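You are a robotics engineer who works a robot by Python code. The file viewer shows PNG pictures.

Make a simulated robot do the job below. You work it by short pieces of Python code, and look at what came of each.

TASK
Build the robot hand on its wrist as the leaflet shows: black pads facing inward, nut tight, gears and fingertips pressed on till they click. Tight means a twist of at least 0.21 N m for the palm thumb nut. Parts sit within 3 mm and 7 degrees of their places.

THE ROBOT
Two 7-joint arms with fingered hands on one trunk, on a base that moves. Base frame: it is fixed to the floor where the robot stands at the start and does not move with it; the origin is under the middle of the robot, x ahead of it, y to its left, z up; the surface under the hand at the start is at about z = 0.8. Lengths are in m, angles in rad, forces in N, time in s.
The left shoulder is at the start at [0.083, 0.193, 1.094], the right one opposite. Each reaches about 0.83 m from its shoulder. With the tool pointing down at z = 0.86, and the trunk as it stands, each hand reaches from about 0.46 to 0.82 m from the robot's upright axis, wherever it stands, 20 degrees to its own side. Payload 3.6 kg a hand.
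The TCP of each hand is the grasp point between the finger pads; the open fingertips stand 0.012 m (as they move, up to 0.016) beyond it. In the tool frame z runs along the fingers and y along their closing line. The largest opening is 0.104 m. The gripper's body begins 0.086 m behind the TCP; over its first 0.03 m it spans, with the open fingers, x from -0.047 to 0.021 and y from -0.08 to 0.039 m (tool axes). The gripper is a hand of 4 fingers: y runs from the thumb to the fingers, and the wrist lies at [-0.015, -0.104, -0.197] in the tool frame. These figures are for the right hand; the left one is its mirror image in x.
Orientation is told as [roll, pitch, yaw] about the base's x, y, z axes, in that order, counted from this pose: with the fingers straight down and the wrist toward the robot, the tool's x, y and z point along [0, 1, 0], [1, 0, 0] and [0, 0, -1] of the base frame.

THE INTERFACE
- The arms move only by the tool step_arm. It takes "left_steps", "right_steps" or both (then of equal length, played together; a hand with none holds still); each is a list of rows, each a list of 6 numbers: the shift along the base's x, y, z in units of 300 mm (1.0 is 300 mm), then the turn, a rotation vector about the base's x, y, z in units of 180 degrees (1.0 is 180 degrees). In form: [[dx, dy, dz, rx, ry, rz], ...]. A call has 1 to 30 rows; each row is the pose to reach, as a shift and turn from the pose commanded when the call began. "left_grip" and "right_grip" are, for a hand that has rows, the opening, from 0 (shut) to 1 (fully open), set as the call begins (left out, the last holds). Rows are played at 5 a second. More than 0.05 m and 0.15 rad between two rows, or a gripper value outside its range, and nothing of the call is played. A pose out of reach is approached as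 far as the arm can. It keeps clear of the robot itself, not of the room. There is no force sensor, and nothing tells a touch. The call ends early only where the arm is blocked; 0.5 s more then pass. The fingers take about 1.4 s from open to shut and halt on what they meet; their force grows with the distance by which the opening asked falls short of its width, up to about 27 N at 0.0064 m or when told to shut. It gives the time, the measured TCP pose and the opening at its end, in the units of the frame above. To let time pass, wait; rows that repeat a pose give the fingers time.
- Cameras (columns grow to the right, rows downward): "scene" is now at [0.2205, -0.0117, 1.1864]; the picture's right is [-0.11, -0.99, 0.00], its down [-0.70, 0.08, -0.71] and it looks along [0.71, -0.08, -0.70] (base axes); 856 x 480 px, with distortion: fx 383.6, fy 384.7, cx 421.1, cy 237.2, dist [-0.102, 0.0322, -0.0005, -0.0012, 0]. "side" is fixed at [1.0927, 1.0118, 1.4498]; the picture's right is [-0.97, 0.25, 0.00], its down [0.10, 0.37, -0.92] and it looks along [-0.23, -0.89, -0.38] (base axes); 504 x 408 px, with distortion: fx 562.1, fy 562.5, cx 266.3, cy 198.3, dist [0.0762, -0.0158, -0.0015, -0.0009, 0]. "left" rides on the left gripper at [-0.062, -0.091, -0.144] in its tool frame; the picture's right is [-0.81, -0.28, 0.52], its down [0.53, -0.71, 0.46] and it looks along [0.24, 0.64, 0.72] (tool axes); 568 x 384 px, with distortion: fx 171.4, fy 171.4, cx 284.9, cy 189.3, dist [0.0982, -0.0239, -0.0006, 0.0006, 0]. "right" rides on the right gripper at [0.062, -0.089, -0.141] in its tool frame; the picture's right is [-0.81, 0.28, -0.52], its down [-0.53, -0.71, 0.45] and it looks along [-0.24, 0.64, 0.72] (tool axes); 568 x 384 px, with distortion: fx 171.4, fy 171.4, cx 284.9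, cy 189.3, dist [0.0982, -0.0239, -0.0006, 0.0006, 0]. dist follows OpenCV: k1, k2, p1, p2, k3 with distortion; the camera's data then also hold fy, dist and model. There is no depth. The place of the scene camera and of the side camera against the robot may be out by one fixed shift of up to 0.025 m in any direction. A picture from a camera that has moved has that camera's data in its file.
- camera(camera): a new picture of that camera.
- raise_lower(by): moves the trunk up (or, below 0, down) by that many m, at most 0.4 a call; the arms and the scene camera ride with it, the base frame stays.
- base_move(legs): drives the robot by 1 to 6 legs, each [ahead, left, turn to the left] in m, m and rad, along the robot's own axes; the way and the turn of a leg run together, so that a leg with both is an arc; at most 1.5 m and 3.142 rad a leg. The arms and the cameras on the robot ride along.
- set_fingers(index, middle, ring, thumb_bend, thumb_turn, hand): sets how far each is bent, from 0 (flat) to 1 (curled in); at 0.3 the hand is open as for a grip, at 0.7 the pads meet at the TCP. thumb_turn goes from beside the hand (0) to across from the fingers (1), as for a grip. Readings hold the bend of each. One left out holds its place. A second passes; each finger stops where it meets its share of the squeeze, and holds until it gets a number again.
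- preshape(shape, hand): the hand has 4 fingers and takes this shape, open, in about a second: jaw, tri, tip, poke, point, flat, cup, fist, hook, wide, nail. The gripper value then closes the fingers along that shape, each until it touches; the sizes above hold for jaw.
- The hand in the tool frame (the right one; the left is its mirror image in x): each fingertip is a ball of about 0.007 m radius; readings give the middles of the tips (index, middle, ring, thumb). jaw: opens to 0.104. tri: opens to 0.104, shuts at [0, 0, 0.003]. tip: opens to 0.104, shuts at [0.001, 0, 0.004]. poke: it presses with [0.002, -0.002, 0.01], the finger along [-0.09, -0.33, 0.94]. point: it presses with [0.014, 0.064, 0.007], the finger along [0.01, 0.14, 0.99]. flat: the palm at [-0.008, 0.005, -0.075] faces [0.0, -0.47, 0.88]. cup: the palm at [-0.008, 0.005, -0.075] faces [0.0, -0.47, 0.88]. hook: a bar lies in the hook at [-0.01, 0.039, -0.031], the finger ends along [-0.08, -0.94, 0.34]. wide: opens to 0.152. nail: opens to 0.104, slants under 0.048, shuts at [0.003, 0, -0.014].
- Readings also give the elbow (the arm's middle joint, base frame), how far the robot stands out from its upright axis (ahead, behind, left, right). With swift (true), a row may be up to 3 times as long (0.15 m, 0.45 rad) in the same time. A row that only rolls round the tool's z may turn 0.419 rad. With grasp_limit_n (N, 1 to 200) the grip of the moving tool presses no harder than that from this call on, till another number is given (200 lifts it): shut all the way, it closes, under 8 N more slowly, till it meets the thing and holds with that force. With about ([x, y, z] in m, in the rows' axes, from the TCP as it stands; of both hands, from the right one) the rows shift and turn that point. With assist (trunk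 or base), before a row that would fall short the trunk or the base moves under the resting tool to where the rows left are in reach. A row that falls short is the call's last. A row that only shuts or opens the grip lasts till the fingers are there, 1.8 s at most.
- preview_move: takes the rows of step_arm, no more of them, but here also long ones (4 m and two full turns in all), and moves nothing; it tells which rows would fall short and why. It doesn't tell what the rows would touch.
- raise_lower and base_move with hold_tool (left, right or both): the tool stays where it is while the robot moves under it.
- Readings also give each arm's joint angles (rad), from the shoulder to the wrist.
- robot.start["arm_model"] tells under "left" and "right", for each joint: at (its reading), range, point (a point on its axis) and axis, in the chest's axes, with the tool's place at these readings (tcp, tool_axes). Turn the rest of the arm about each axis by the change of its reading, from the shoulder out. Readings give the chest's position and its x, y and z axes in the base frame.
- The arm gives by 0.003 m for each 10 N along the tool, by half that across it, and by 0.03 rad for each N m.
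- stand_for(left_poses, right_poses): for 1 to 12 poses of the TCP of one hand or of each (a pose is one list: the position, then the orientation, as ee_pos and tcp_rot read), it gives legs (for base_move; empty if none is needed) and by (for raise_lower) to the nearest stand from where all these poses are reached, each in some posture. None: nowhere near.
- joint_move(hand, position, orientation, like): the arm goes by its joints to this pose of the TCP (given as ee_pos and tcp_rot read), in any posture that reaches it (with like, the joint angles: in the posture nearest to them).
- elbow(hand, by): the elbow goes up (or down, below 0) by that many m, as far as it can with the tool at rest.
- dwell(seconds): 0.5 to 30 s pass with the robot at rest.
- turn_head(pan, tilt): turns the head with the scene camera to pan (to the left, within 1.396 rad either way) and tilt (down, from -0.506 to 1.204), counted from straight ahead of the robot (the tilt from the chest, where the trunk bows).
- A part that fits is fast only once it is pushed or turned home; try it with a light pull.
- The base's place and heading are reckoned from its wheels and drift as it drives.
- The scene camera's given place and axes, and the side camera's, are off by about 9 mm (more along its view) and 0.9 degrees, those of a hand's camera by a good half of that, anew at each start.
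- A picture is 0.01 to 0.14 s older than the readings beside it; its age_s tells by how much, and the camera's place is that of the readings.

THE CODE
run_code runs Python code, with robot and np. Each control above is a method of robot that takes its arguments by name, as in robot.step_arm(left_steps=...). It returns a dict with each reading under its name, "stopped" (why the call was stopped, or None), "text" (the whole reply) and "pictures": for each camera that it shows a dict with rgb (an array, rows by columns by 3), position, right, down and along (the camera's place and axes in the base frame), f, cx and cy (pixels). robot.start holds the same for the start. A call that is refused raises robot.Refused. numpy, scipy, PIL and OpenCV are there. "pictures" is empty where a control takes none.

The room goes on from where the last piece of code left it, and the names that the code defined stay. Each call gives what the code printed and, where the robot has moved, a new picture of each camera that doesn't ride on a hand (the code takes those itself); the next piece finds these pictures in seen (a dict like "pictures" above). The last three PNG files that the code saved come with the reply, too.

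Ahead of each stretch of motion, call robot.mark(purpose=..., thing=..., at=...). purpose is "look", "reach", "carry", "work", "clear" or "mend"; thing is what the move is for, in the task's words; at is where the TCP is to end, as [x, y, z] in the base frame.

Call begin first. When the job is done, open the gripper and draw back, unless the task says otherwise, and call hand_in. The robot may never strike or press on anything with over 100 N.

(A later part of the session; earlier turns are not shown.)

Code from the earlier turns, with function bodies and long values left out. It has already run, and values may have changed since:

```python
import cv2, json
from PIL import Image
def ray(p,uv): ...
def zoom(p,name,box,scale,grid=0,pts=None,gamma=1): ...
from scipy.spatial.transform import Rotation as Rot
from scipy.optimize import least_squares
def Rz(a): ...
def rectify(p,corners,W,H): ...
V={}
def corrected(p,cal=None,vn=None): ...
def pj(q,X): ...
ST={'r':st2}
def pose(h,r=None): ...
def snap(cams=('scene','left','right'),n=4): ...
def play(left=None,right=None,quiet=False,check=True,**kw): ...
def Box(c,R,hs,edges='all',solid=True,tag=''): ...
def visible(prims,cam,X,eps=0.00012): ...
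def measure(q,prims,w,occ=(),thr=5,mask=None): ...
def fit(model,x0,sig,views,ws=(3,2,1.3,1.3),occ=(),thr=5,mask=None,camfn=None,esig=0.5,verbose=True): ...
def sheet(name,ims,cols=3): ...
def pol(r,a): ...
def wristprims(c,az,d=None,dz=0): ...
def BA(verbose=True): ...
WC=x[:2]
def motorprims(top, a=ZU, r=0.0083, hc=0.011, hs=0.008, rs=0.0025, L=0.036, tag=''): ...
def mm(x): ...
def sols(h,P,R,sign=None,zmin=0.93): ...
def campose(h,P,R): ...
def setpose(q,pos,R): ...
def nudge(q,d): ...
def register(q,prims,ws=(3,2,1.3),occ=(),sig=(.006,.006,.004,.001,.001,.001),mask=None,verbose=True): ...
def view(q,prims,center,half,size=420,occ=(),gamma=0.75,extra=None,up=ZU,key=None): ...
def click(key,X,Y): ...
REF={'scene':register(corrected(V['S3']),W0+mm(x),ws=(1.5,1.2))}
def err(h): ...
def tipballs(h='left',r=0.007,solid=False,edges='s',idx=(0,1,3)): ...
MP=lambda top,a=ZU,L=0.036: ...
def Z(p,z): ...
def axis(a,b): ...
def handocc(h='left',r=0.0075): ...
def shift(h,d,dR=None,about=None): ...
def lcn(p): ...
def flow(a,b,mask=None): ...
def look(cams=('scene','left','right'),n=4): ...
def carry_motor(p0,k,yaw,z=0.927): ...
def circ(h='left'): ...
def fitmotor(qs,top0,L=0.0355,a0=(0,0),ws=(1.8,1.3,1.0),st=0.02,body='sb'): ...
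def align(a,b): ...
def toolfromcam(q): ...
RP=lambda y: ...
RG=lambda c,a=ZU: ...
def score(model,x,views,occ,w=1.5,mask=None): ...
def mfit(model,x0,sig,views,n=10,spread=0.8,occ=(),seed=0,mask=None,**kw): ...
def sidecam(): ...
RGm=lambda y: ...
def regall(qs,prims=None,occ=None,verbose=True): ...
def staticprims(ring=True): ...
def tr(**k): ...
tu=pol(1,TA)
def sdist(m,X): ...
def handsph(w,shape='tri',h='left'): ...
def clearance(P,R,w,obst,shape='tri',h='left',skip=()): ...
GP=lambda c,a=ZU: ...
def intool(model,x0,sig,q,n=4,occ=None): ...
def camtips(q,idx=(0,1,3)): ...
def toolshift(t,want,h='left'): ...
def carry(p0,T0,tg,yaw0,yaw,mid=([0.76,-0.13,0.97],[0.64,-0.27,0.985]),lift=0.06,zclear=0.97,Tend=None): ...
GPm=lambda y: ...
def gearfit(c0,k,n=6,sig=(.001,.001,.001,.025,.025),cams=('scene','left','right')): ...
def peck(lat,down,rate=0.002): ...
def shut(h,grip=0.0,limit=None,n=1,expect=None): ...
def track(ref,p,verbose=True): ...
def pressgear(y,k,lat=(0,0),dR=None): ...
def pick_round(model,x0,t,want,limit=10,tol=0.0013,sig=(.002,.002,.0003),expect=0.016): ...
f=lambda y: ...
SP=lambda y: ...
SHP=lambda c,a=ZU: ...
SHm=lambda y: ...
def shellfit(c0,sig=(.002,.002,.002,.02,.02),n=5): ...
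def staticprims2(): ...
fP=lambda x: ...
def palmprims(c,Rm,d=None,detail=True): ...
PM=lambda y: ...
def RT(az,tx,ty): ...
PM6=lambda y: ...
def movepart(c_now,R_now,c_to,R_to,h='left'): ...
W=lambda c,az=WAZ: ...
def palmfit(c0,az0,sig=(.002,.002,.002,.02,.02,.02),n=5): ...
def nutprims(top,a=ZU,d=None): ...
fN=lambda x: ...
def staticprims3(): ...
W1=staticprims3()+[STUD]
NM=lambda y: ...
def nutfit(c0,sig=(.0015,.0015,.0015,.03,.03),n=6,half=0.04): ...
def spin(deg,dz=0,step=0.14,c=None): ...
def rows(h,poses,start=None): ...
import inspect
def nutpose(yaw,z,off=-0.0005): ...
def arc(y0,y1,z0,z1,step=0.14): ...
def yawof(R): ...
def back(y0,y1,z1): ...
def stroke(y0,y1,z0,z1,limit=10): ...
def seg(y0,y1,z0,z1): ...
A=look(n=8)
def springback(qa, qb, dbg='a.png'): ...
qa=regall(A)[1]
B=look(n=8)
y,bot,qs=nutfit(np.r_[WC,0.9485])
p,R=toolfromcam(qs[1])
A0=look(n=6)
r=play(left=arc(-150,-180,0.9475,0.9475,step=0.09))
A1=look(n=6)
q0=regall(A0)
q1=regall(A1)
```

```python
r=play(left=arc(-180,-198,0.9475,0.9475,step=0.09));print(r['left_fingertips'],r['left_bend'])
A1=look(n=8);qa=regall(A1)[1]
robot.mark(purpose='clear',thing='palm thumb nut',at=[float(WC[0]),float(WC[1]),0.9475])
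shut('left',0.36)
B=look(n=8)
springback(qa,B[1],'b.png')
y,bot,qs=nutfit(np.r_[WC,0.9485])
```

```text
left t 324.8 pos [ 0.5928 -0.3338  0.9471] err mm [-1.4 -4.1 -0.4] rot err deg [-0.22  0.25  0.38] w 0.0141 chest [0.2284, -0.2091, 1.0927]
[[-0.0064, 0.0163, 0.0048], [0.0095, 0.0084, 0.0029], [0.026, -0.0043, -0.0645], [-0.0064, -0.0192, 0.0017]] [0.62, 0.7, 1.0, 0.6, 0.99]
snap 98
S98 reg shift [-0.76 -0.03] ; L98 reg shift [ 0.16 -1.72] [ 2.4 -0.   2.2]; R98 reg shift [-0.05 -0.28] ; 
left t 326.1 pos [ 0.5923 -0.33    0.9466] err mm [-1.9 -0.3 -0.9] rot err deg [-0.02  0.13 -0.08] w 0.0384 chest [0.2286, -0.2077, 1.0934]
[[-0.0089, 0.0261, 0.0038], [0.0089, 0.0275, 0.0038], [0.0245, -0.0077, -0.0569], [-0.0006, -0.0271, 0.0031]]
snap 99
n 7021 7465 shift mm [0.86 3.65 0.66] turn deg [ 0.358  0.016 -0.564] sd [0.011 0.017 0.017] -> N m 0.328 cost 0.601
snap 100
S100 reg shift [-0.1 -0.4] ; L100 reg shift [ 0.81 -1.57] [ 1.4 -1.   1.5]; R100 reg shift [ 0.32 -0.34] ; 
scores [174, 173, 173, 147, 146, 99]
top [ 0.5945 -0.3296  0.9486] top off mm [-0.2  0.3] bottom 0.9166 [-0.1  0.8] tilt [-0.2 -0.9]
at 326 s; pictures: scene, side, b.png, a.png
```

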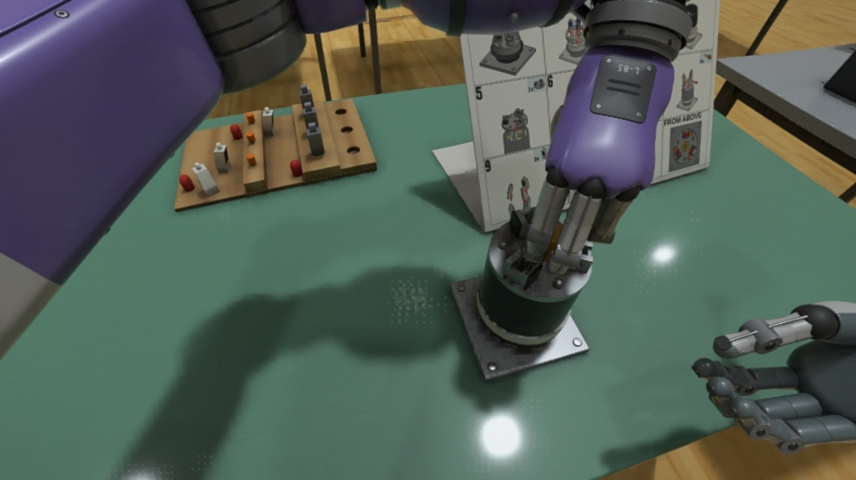

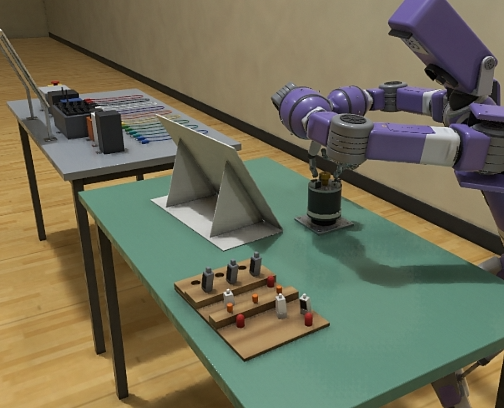

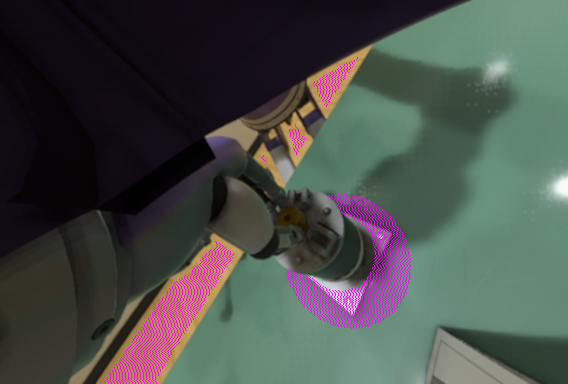

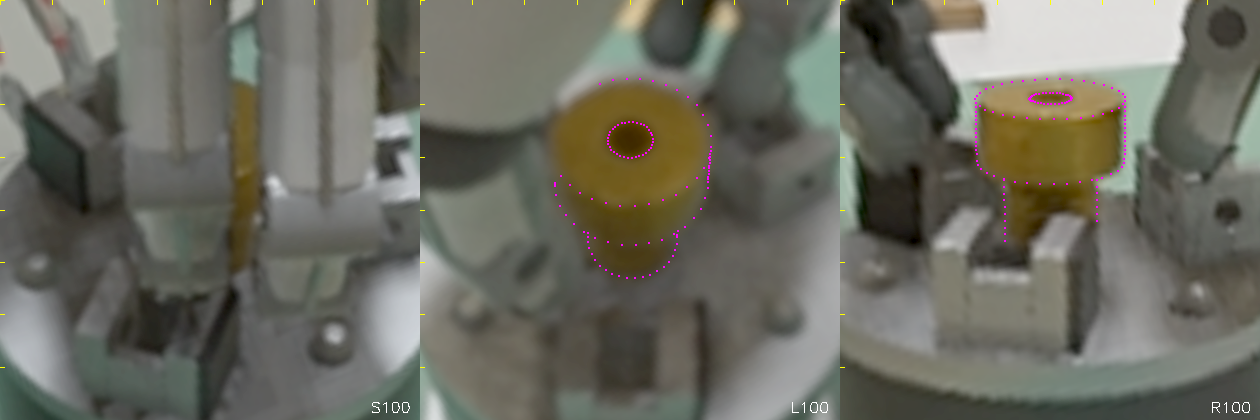

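```python
print([ (k,V[k]['typ']) for k in V][:60])
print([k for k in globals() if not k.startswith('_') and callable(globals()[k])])
import os;print(os.listdir('.'))
```

```text
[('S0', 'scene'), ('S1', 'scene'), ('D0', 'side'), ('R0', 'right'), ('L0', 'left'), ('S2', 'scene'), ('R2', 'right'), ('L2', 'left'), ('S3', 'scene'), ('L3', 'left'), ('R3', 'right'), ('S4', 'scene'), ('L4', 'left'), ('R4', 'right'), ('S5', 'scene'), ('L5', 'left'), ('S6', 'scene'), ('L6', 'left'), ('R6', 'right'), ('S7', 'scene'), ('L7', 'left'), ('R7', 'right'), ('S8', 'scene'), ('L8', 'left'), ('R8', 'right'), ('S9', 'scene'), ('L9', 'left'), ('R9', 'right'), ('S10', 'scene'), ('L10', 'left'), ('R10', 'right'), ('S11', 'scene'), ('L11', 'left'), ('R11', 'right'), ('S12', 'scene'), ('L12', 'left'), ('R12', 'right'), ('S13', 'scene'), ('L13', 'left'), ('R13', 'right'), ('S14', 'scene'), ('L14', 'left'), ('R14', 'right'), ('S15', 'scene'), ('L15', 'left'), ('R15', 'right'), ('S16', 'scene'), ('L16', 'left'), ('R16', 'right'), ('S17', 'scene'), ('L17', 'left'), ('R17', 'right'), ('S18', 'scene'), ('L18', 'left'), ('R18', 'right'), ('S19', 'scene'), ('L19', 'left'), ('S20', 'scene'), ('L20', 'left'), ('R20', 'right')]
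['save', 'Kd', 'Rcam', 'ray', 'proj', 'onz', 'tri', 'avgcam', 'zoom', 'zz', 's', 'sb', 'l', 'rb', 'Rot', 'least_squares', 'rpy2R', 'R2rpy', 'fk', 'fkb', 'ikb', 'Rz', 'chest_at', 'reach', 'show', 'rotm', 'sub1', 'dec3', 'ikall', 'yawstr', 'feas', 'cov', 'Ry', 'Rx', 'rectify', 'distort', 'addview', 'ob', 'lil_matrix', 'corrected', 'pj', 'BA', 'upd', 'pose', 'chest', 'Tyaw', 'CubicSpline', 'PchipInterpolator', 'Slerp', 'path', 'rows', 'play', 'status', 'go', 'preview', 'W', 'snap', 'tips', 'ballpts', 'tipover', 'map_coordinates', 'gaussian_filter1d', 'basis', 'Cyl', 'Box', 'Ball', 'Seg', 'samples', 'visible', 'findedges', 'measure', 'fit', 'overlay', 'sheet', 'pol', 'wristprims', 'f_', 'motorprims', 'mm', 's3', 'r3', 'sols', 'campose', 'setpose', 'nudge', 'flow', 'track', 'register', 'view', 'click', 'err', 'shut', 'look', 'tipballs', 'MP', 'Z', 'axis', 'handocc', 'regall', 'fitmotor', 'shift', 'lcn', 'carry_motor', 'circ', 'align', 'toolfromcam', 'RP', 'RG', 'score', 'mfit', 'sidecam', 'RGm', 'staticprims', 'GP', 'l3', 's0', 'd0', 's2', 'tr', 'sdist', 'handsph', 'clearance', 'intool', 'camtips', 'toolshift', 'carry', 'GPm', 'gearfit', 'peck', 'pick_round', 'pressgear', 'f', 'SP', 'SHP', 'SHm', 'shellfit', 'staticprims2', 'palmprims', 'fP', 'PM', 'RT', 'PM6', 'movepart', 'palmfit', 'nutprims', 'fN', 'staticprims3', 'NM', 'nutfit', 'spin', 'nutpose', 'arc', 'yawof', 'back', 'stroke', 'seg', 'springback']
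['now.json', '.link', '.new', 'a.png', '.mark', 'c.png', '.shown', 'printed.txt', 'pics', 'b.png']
at 326 s; pictures: none, as the robot has not moved
```

```python
sheet('a.png',[cv2.resize(V[k]['rgb'].astype(np.uint8),(640,400)) for k in ['S0','S1','S2','R2','R3','L3']],2)
```

```text
at 326 s; pictures: a.png
```

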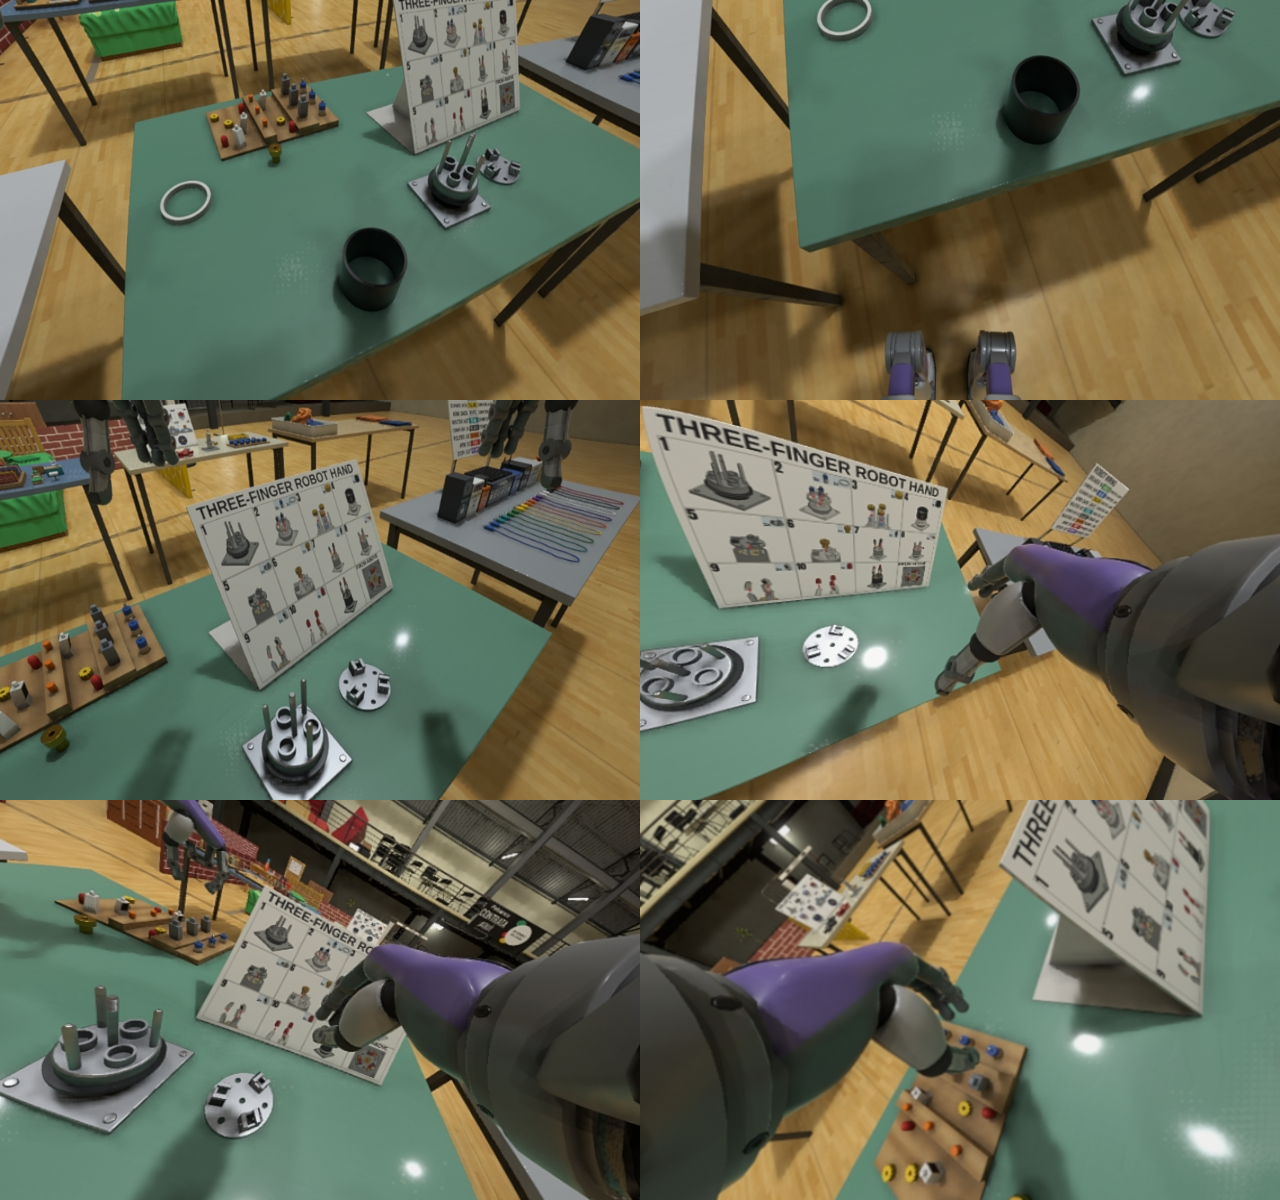

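```python
names=[k for k in V if V[k]['typ']=='scene' and int(k[1:])>=4]
sheet('a.png',[cv2.putText(np.ascontiguousarray(V[k]['rgb'][0:240,440:740].astype(np.uint8)[::2,::2]),k,(0,110),0,0.5,(255,0,0),1) for k in names],10)
```

```text
at 326 s; pictures: a.png
```

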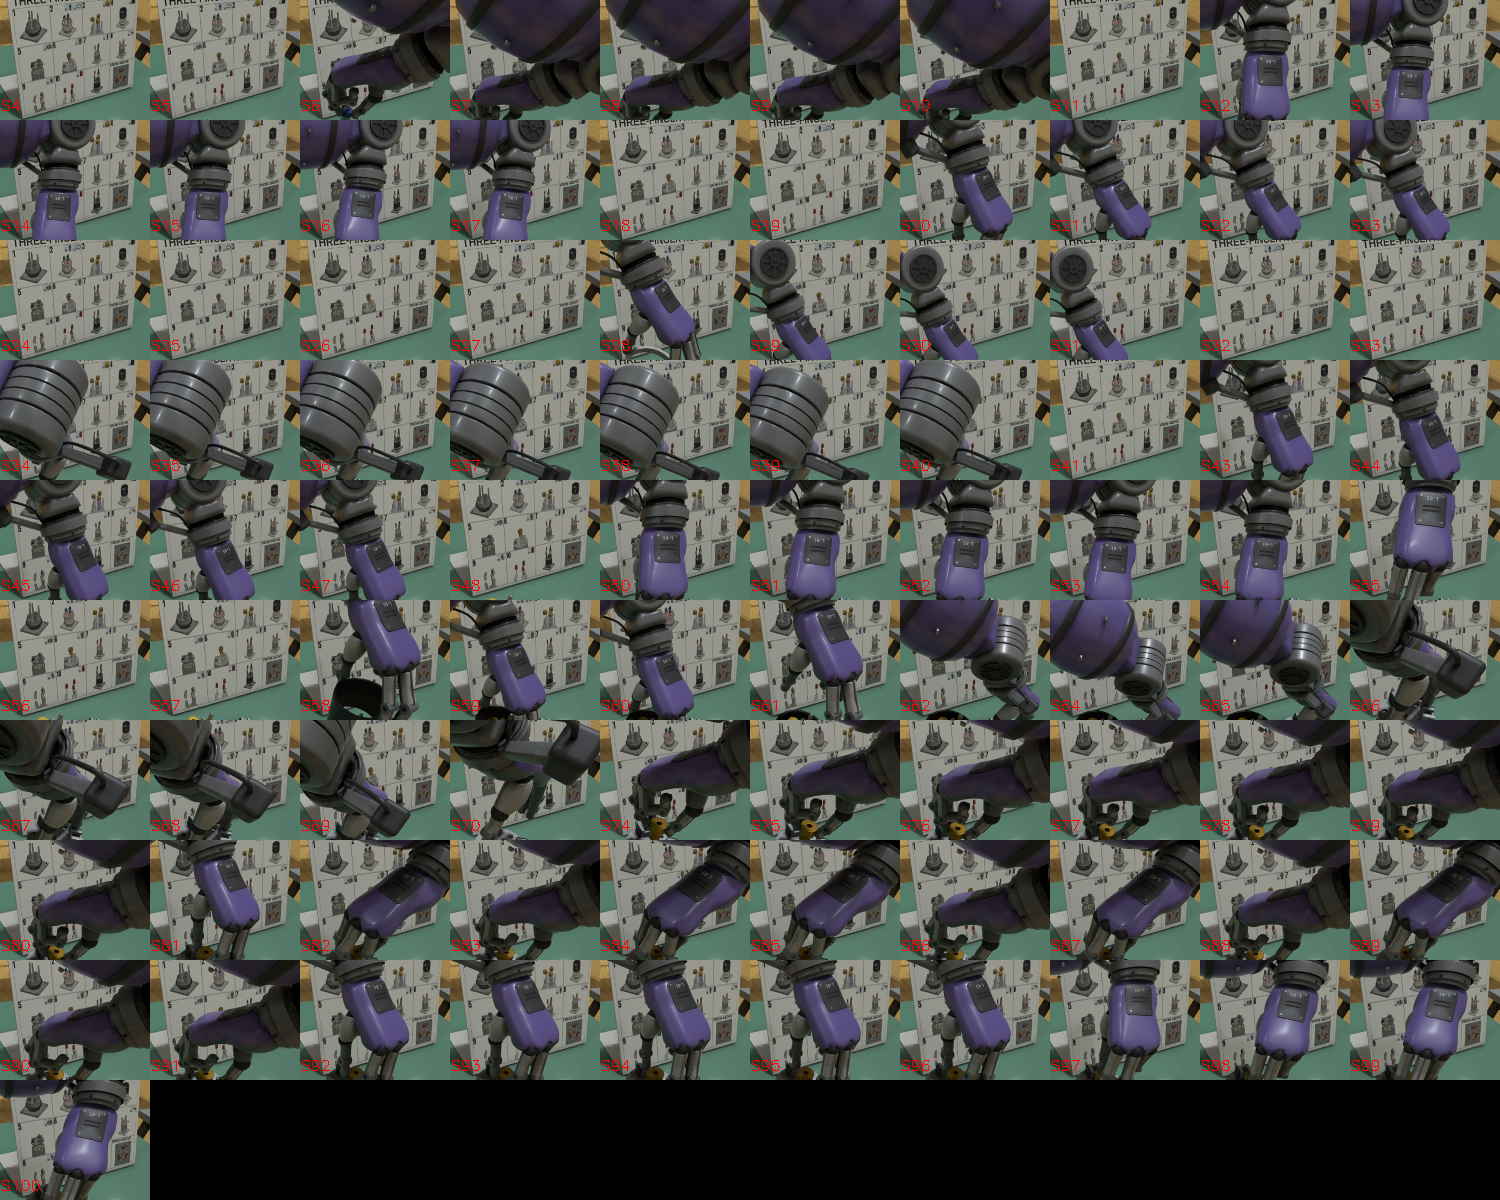

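```python
good=['S24','S4','S5','S11','S18','S19','S25','S26','S27','S32','S33','S41','S48','S56','S57']
# leaflet plane from corners in S24
q=corrected(V['S24'])
zoom(V['S24'],'b.png',(440,0,740,240),4,grid=20)
```

```text
at 326 s; pictures: b.png
```

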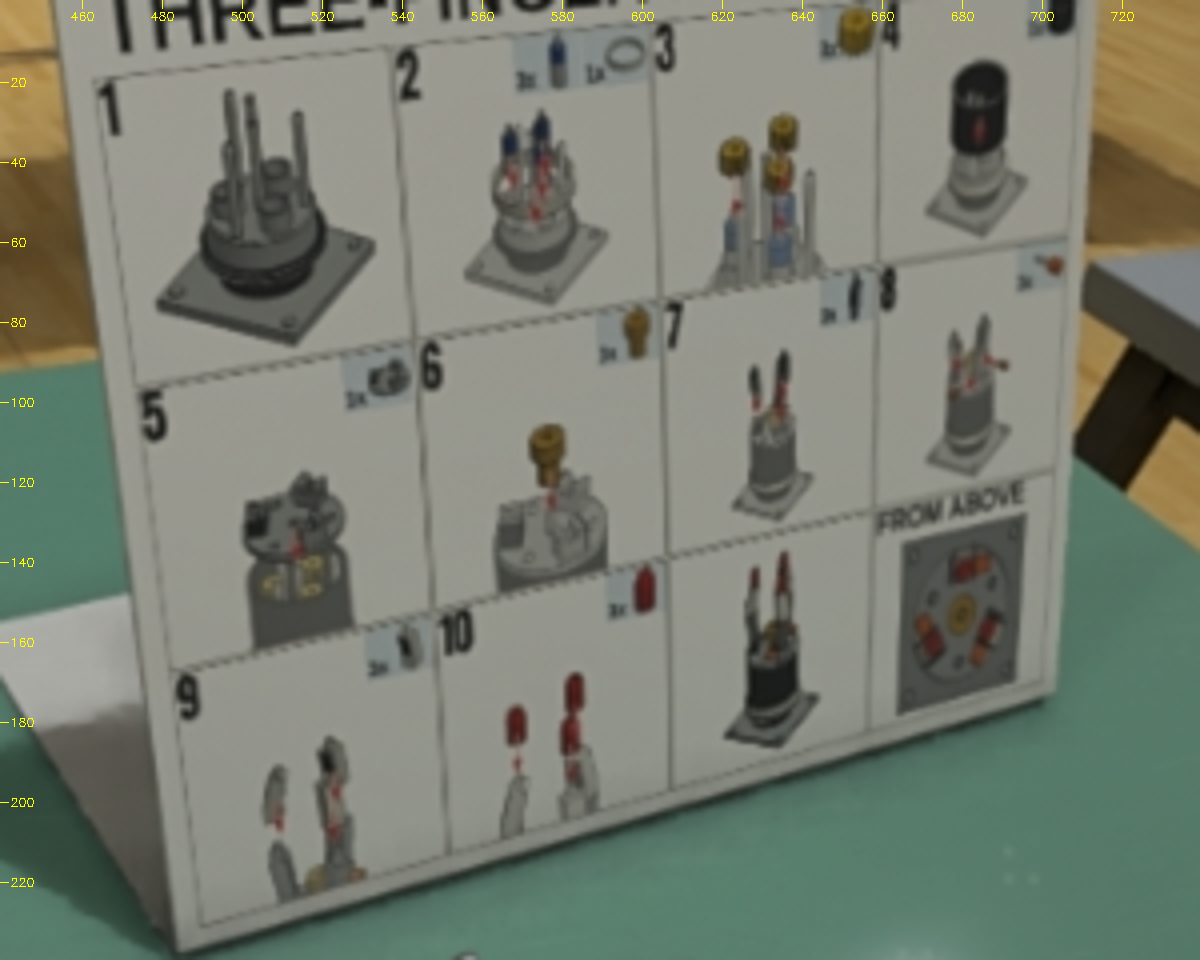

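```python
cs=np.array([[440+95/4-.5,78/4-.5],[440+1077/4-.5,-48/4-.5],[440+1041/4-.5,686/4-.5],[440+200/4-.5,927/4-.5]])
Wd,Hd=1600,1200
ref=rectify(V['S24'],cs,Wd,Hd).astype(np.float32)
def gray(x): 
    g=cv2.GaussianBlur(x.mean(2),(0,0),4);return (g-cv2.GaussianBlur(g,(0,0),40)).astype(np.float32)
acc=[ref];msk=np.zeros((Hd,Wd),np.uint8);msk[250:1180,20:1580]=1
for k in good[1:]:
    a,b=flow(V['S24'],V[k]);s_=(a[:,0]>460)&(a[:,0]<705)&(a[:,1]<220)&(a[:,1]<240-(a[:,0]-480)*0.3)
    Hh,_=cv2.findHomography(a[s_],b[s_],cv2.RANSAC,0.7)
    c2=cv2.perspectiveTransform(cs[None],Hh)[0]
    im=rectify(V[k],c2,Wd,Hd).astype(np.float32)
    try:
        cc,Wm=cv2.findTransformECC(gray(ref),gray(im),np.eye(3,dtype=np.float32),cv2.MOTION_HOMOGRAPHY,(3,30,1e-5),msk,1)
        im=cv2.warpPerspective(im,Wm,(Wd,Hd),flags=cv2.INTER_CUBIC+cv2.WARP_INVERSE_MAP)
        if cc>0.9: acc.append(im*ref[400:].mean()/im[400:].mean())
        print(k,round(cc,3),end=' ')
    except Exception as e: print(k,'fail')
m=np.mean(acc,0)
# Richardson-Lucy deblur
x=m.copy()+1
for i in range(25):
    bl=lambda z:cv2.GaussianBlur(z,(0,0),sigmaX=5.0,sigmaY=4.5)
    x=x*bl((m+1)/(bl(x)+1e-3))
LEAF=np.clip(x*1.5,0,255).astype(np.uint8)
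Image.fromarray(LEAF[380:]).save('a.png')
```

```text
S4 0.992 S5 0.993 S11 0.993 S18 0.994 S19 0.994 S25 0.995 S26 0.993 S27 0.999 S32 0.993 S33 0.993 S41 0.992 S48 0.993 S56 0.993 S57 0.992
at 326 s; pictures: a.png
```

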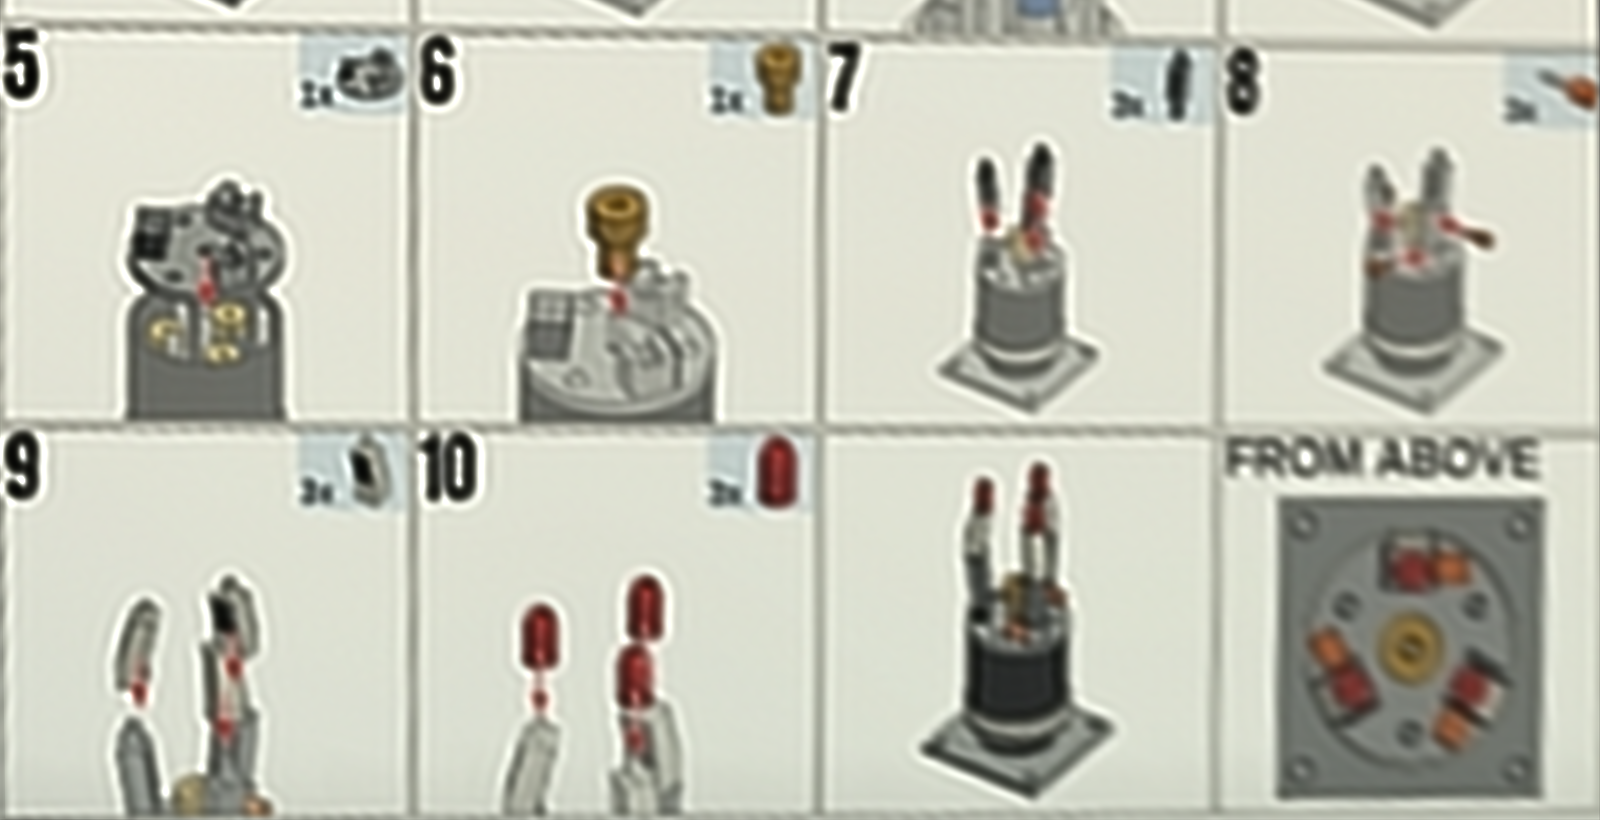

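```python
c=np.array([0.9057,-0.0397,0.855])
cand=[]
for k,p in V.items():
    if p['typ']=='side': continue
    q=corrected(p);d=np.linalg.norm(c-q['position']);u=pj(q,c)
    a=(c-q['position'])@q['along']/d
    H_,W_=p['rgb'].shape[:2]
    if a>0.4 and 10<u[0]<W_-10 and 10<u[1]<H_-10: cand.append((d/p['f'] if 'f' in p else d,k,round(d,3),np.round(q['position'],2)))
cand.sort(key=lambda t:t[0])
for t in cand[:30]: print(t)
ks=[t[1] for t in cand if t[1][0]=='L'][:9]+['S24','S4','D0']
sheet('a.png',[view(corrected(V[k]),None,c,0.09,size=500,gamma=0.6) for k in ks],3)
```

```text
(0.0007866148118486924, 'L19', 0.135, array([ 0.88, -0.09,  0.98]))
(0.000953052971541209, 'L33', 0.163, array([ 0.79, -0.08,  0.96]))
(0.0009593831820780077, 'L18', 0.164, array([ 0.88, -0.09,  1.01]))
(0.0010720821453521598, 'L32', 0.184, array([ 0.79, -0.08,  0.99]))
(0.0011035839188849124, 'L11', 0.189, array([ 0.82, -0.11,  1.01]))
(0.0012087471466741859, 'L5', 0.207, array([ 0.77, -0.13,  0.98]))
(0.0013451991829396038, 'L4', 0.231, array([ 0.77, -0.13,  1.01]))
(0.0014822787051591755, 'L49', 0.254, array([0.78, 0.16, 0.96]))
(0.0015198376984535717, 'L72', 0.261, array([ 0.68, -0.08,  0.97]))
(0.001519929155844267, 'L73', 0.261, array([ 0.67, -0.08,  0.97]))
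(0.0015309922850843313, 'L42', 0.262, array([0.75, 0.15, 0.96]))
(0.001536118233315841, 'L48', 0.263, array([0.79, 0.16, 0.98]))
(0.0015856989851622128, 'L41', 0.272, array([0.76, 0.15, 0.99]))
(0.001632846995637599, 'L71', 0.28, array([ 0.67, -0.08,  1.  ]))
(0.0016721083808918743, 'S57', 0.641, array([ 0.38, -0.23,  1.17]))
(0.0016731017762307702, 'S96', 0.642, array([ 0.38, -0.23,  1.17]))
(0.0016731020162286904, 'S94', 0.642, array([ 0.38, -0.23,  1.17]))
(0.0016731020162286904, 'S95', 0.642, array([ 0.38, -0.23,  1.17]))
(0.0016733922311683326, 'S84', 0.642, array([ 0.38, -0.23,  1.17]))
(0.0016742355357814332, 'S92', 0.642, array([ 0.38, -0.23,  1.17]))
(0.0016742355357814332, 'S93', 0.642, array([ 0.38, -0.23,  1.17]))
(0.0016754581070861244, 'S89', 0.643, array([ 0.38, -0.23,  1.17]))
(0.0016756537912402413, 'S59', 0.643, array([ 0.38, -0.23,  1.17]))
(0.0016761320613285944, 'S60', 0.643, array([ 0.38, -0.23,  1.17]))
(0.0016763841728391865, 'S90', 0.643, array([ 0.38, -0.23,  1.17]))
(0.0016763841728391865, 'S91', 0.643, array([ 0.38, -0.23,  1.17]))
(0.0016763847360681482, 'S58', 0.643, array([ 0.38, -0.23,  1.17]))
(0.001676453689829142, 'S82', 0.643, array([ 0.38, -0.23,  1.17]))
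(0.0016765914270605298, 'S56', 0.643, array([ 0.38, -0.23,  1.17]))
(0.0016767210947063232, 'S55', 0.643, array([ 0.38, -0.23,  1.17]))
at 326 s; pictures: a.png
```

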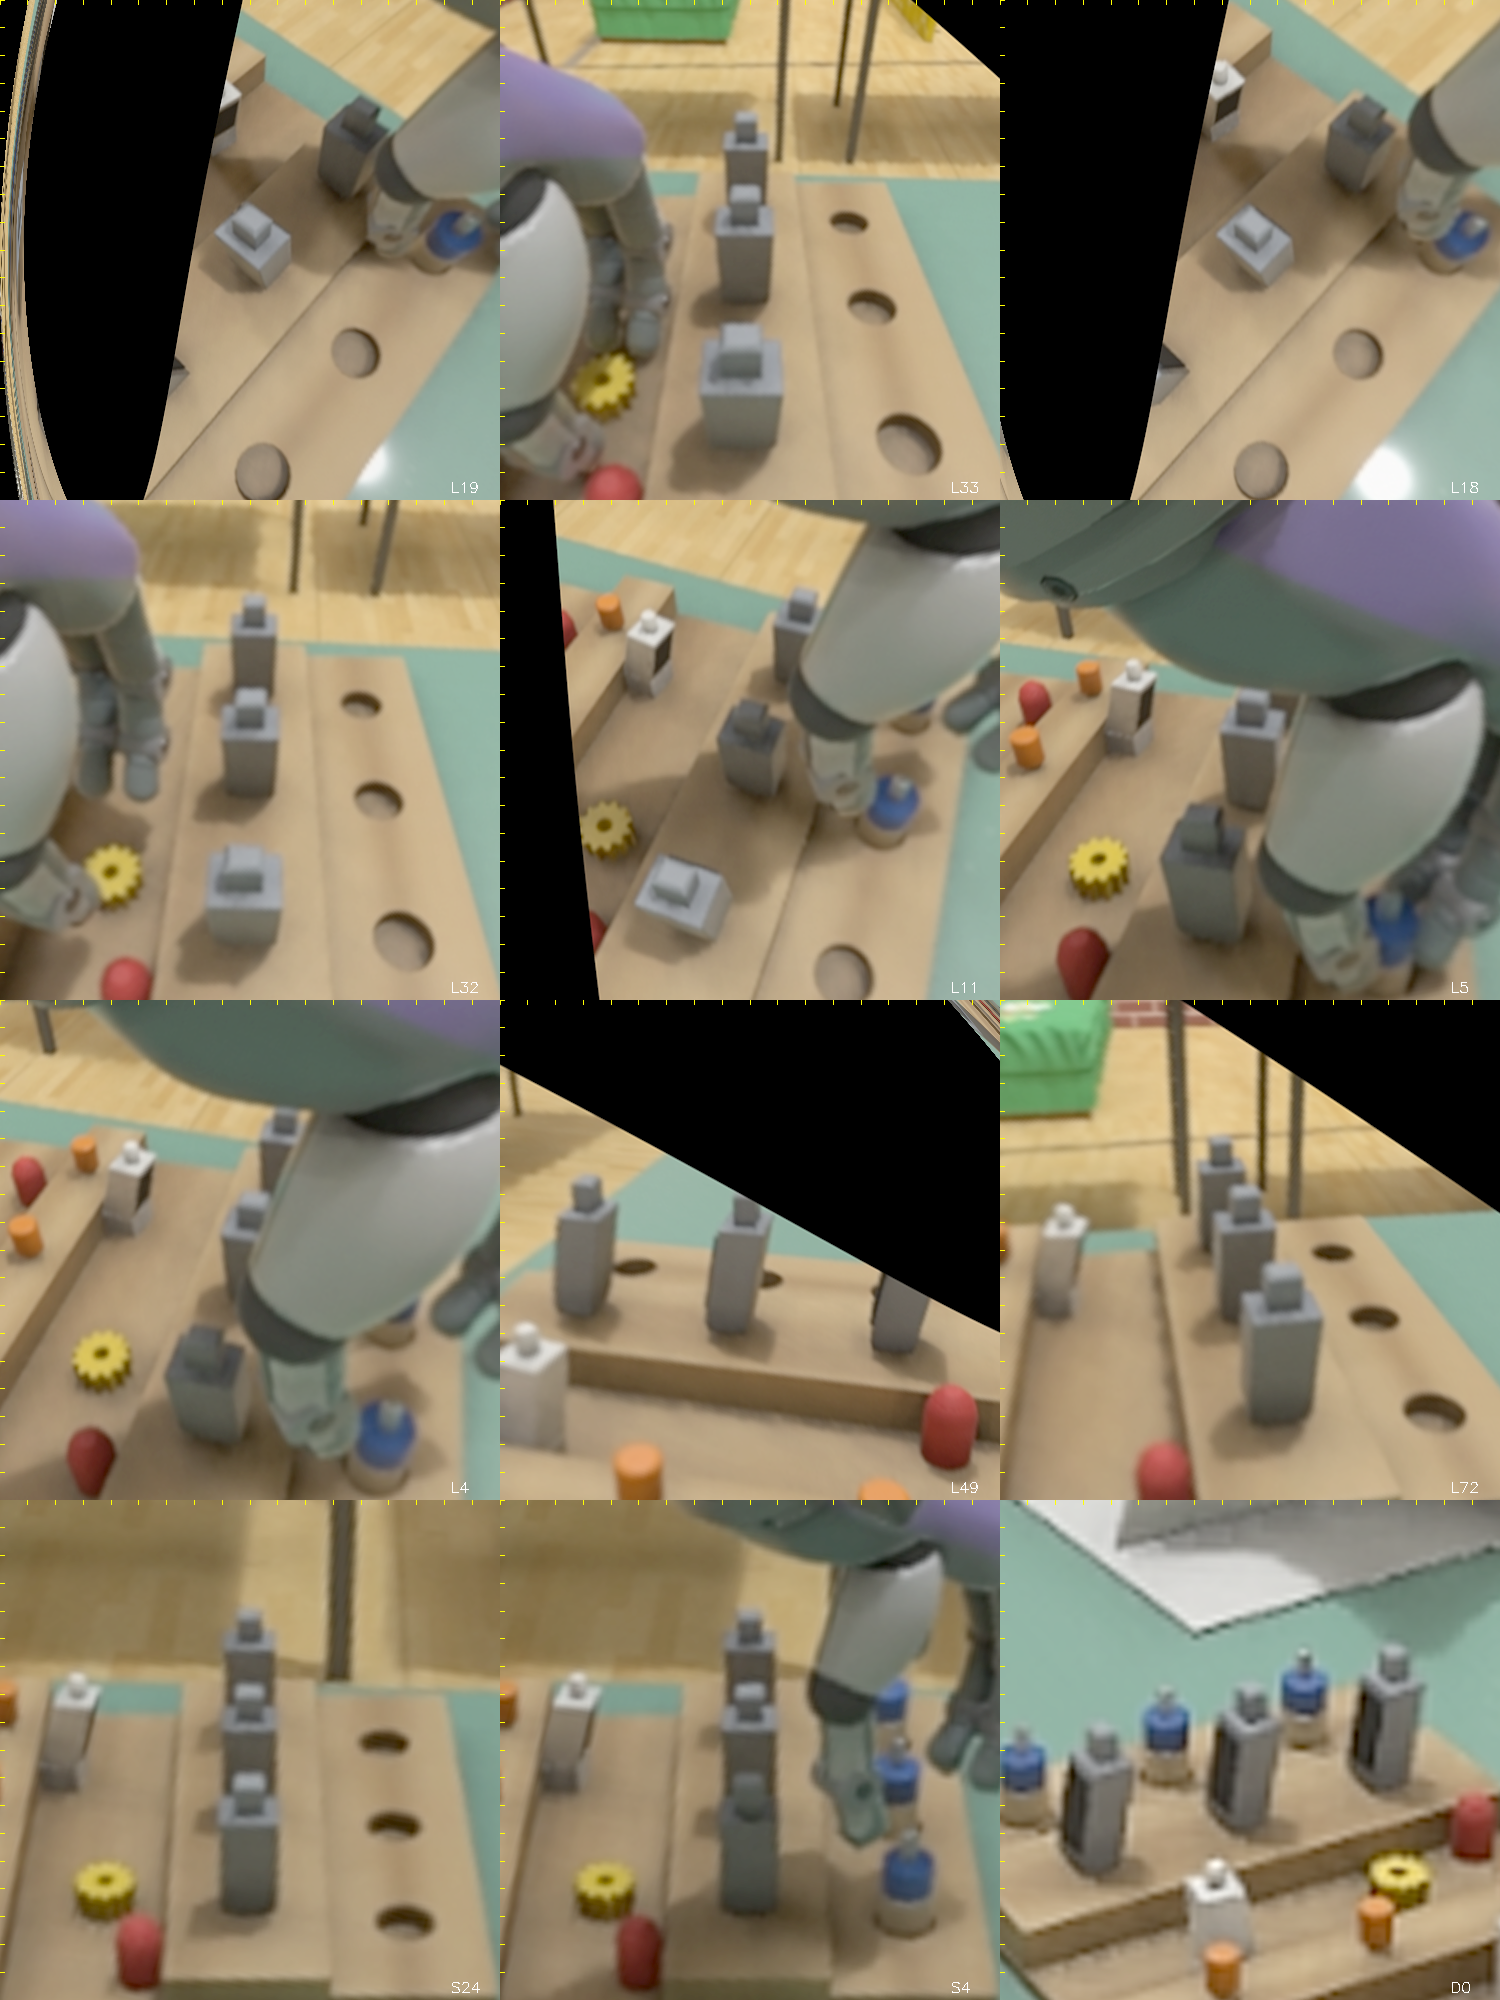

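```python
c1=np.array([0.849,-0.060,0.852]);c2=np.array([0.907,-0.039,0.852]);c3=np.array([0.963,-0.019,0.852])
L_=[('L33',c1),('L5',c1),('L72',c1),('L42',c1),('L49',c2),('L42',c2),('L49',c3),('L19',c2),('L19',c3),('L11',c1),('D0',c2),('L41',c1)]
sheet('a.png',[view(corrected(V[k]),None,c,0.04,size=400,gamma=0.6) for k,c in L_],4)
```

```text
at 326 s; pictures: a.png
```

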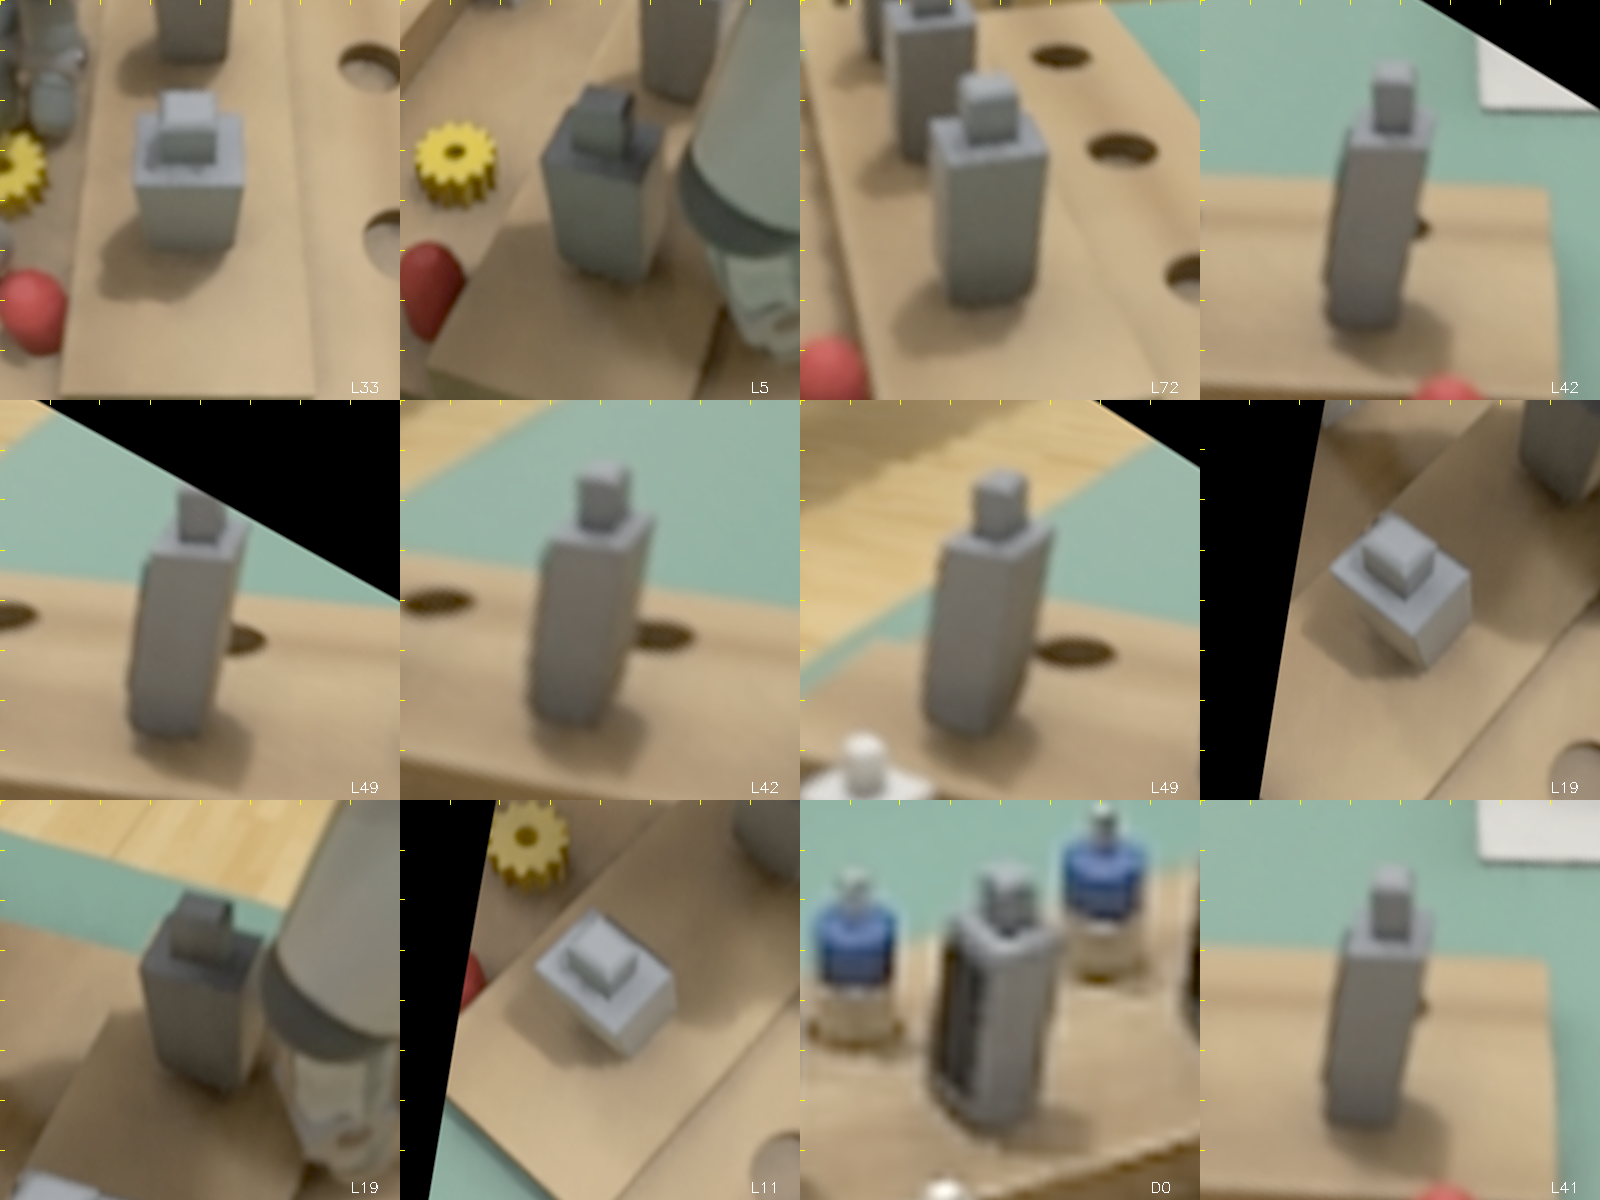

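```python
src=inspect.getsource(visible).replace("o=(X-m['c'])@m['R'];d_=D@m['R']","Rv=m.get('Rv',m['R']);o=(X-m['c'])@Rv;d_=D@Rv")
exec(src)
def SBox(c,R,hs,shear,edges='all',solid=True,tag=''):
    M=R@np.array([[1,0,shear],[0,1,0],[0,0,1.]]);b=Box(c,M,hs,edges,solid,tag);b['Rv']=np.linalg.inv(M).T;return b
LD=dict(a=0.0073,b=0.0102,h=0.043,s=0.007,ta=0.0038,tb=0.005,th=0.010,to=0.0,fa=0.0057,fb=0.005,fh=0.016,pad=0.0015)
def linkprims(o,R,d=None,foot=False,pad=True):
    d=d or LD;k=d['s']/d['h']
    pr=[SBox(o+R@[d['s']/2,0,d['h']/2],R,[d['a'],d['b'],d['h']/2],k,tag='body'),
        Box(o+R@[d['s']+d['to'],0,d['h']+d['th']/2],R,[d['ta'],d['tb'],d['th']/2],tag='tenon')]
    if foot: pr.append(Box(o+R@[0,0,-d['fh']/2],R,[d['fa'],d['fb'],d['fh']/2],tag='foot'))
    if pad: pr.append(SBox(o+R@[d['s']/2-d['a']-d['pad']/2,0,d['h']/2],R,[d['pad']/2,0.008,0.016],k,edges='',tag='pad'))
    return pr
def vhandocc(name):
    keep=ST['r'];ST['r']=V[name]['st']
    try: return handocc()
    finally: ST['r']=keep
keys=['a','b','h','s','ta','tb','th','to']
O0=[np.array([0.847,-0.0607])+0.007*tu[:2],np.array([0.9057,-0.0397])+0.007*tu[:2],np.array([0.9616,-0.0197])+0.007*tu[:2]]
vs=['L33','L32','L72','L42','L41','L49','L48','L19','L18','L11','L5','L4','S24']
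qs=[corrected(V[k]) for k in vs]
OC={k:vhandocc(k) for k in vs}
def LM3(x):
    d=dict(LD);d.update(zip(keys,x[10:18]))
    return sum([linkprims(np.r_[x[3*i:3*i+2],x[9]],Rz(x[3*i+2]),d) for i in range(3)],[])
az0=np.radians(19.5+180)
x0=np.r_[O0[0],az0,O0[1],az0,O0[2],az0,0.826,[LD[k] for k in keys],np.zeros(3*len(vs))]
sig=np.r_[[.002,.002,.04]*3,.001,[.001]*8,[.0012]*(3*len(vs))]
msk=lambda q,uv,X,I: visible(OC[q['name']],q['position'],X)
cf=lambda x,j,q:setpose(q,q['position']+x[18+3*j:21+3*j],q['R'])
x,sd=fit(LM3,x0,sig,qs,ws=(2.5,2,1.5,1.2,1.0),mask=msk,camfn=cf)
print(x[:10],np.degrees(x[[2,5,8]]),dict(zip(keys,(x[10:18]*1000).round(2))));print((x[18:].reshape(-1,3)*1000).round(1))
xl=x.copy();QQ={q['name']:cf(x,j,q) for j,q in enumerate(qs)}
sheet('a.png',[view(QQ[k] if k in QQ else corrected(V[k]),LM3(x),c,0.04,size=400,gamma=0.6) for k,c in L_],4)
```

```text
fit: [('L33', 325, 0.22), ('L32', 329, 0.16), ('L72', 375, 0.35), ('L42', 363, 0.29), ('L41', 375, 0.26), ('L49', 225, 0.23), ('L48', 299, 0.29), ('L19', 195, 0.19), ('L18', 240, 0.21), ('L11', 214, 0.2), ('L5', 82, 0.21), ('L4', 73, 0.15), ('S24', 392, 0.09)]
[ 0.8567 -0.0568  3.4888  0.9133 -0.0368  3.4884  0.9698 -0.0169  3.4776  0.8255] [199.8956 199.8703 199.2527] {'a': 7.99, 'b': 9.87, 'h': 41.65, 's': 7.23, 'ta': 3.85, 'tb': 4.86, 'th': 10.94, 'to': 0.11}
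[[-0.1 -1.9 -0.1]
 [-0.7  0.  -0.4]
 [ 1.  -1.4  0.4]
 [-0.2  0.4 -0.9]
 [-0.2 -0.2 -0.9]
 [ 0.1 -0.5  1. ]
 [-0.1  0.4 -0.1]
 [-0.   0.3  0.3]
 [-0.4  0.7  0.5]
 [-0.1  0.2  0.7]
 [-0.6  0.3  0.4]
 [-0.7  0.7  0.4]
 [ 0.1  0.1 -0.7]]
at 326 s; pictures: a.png
```

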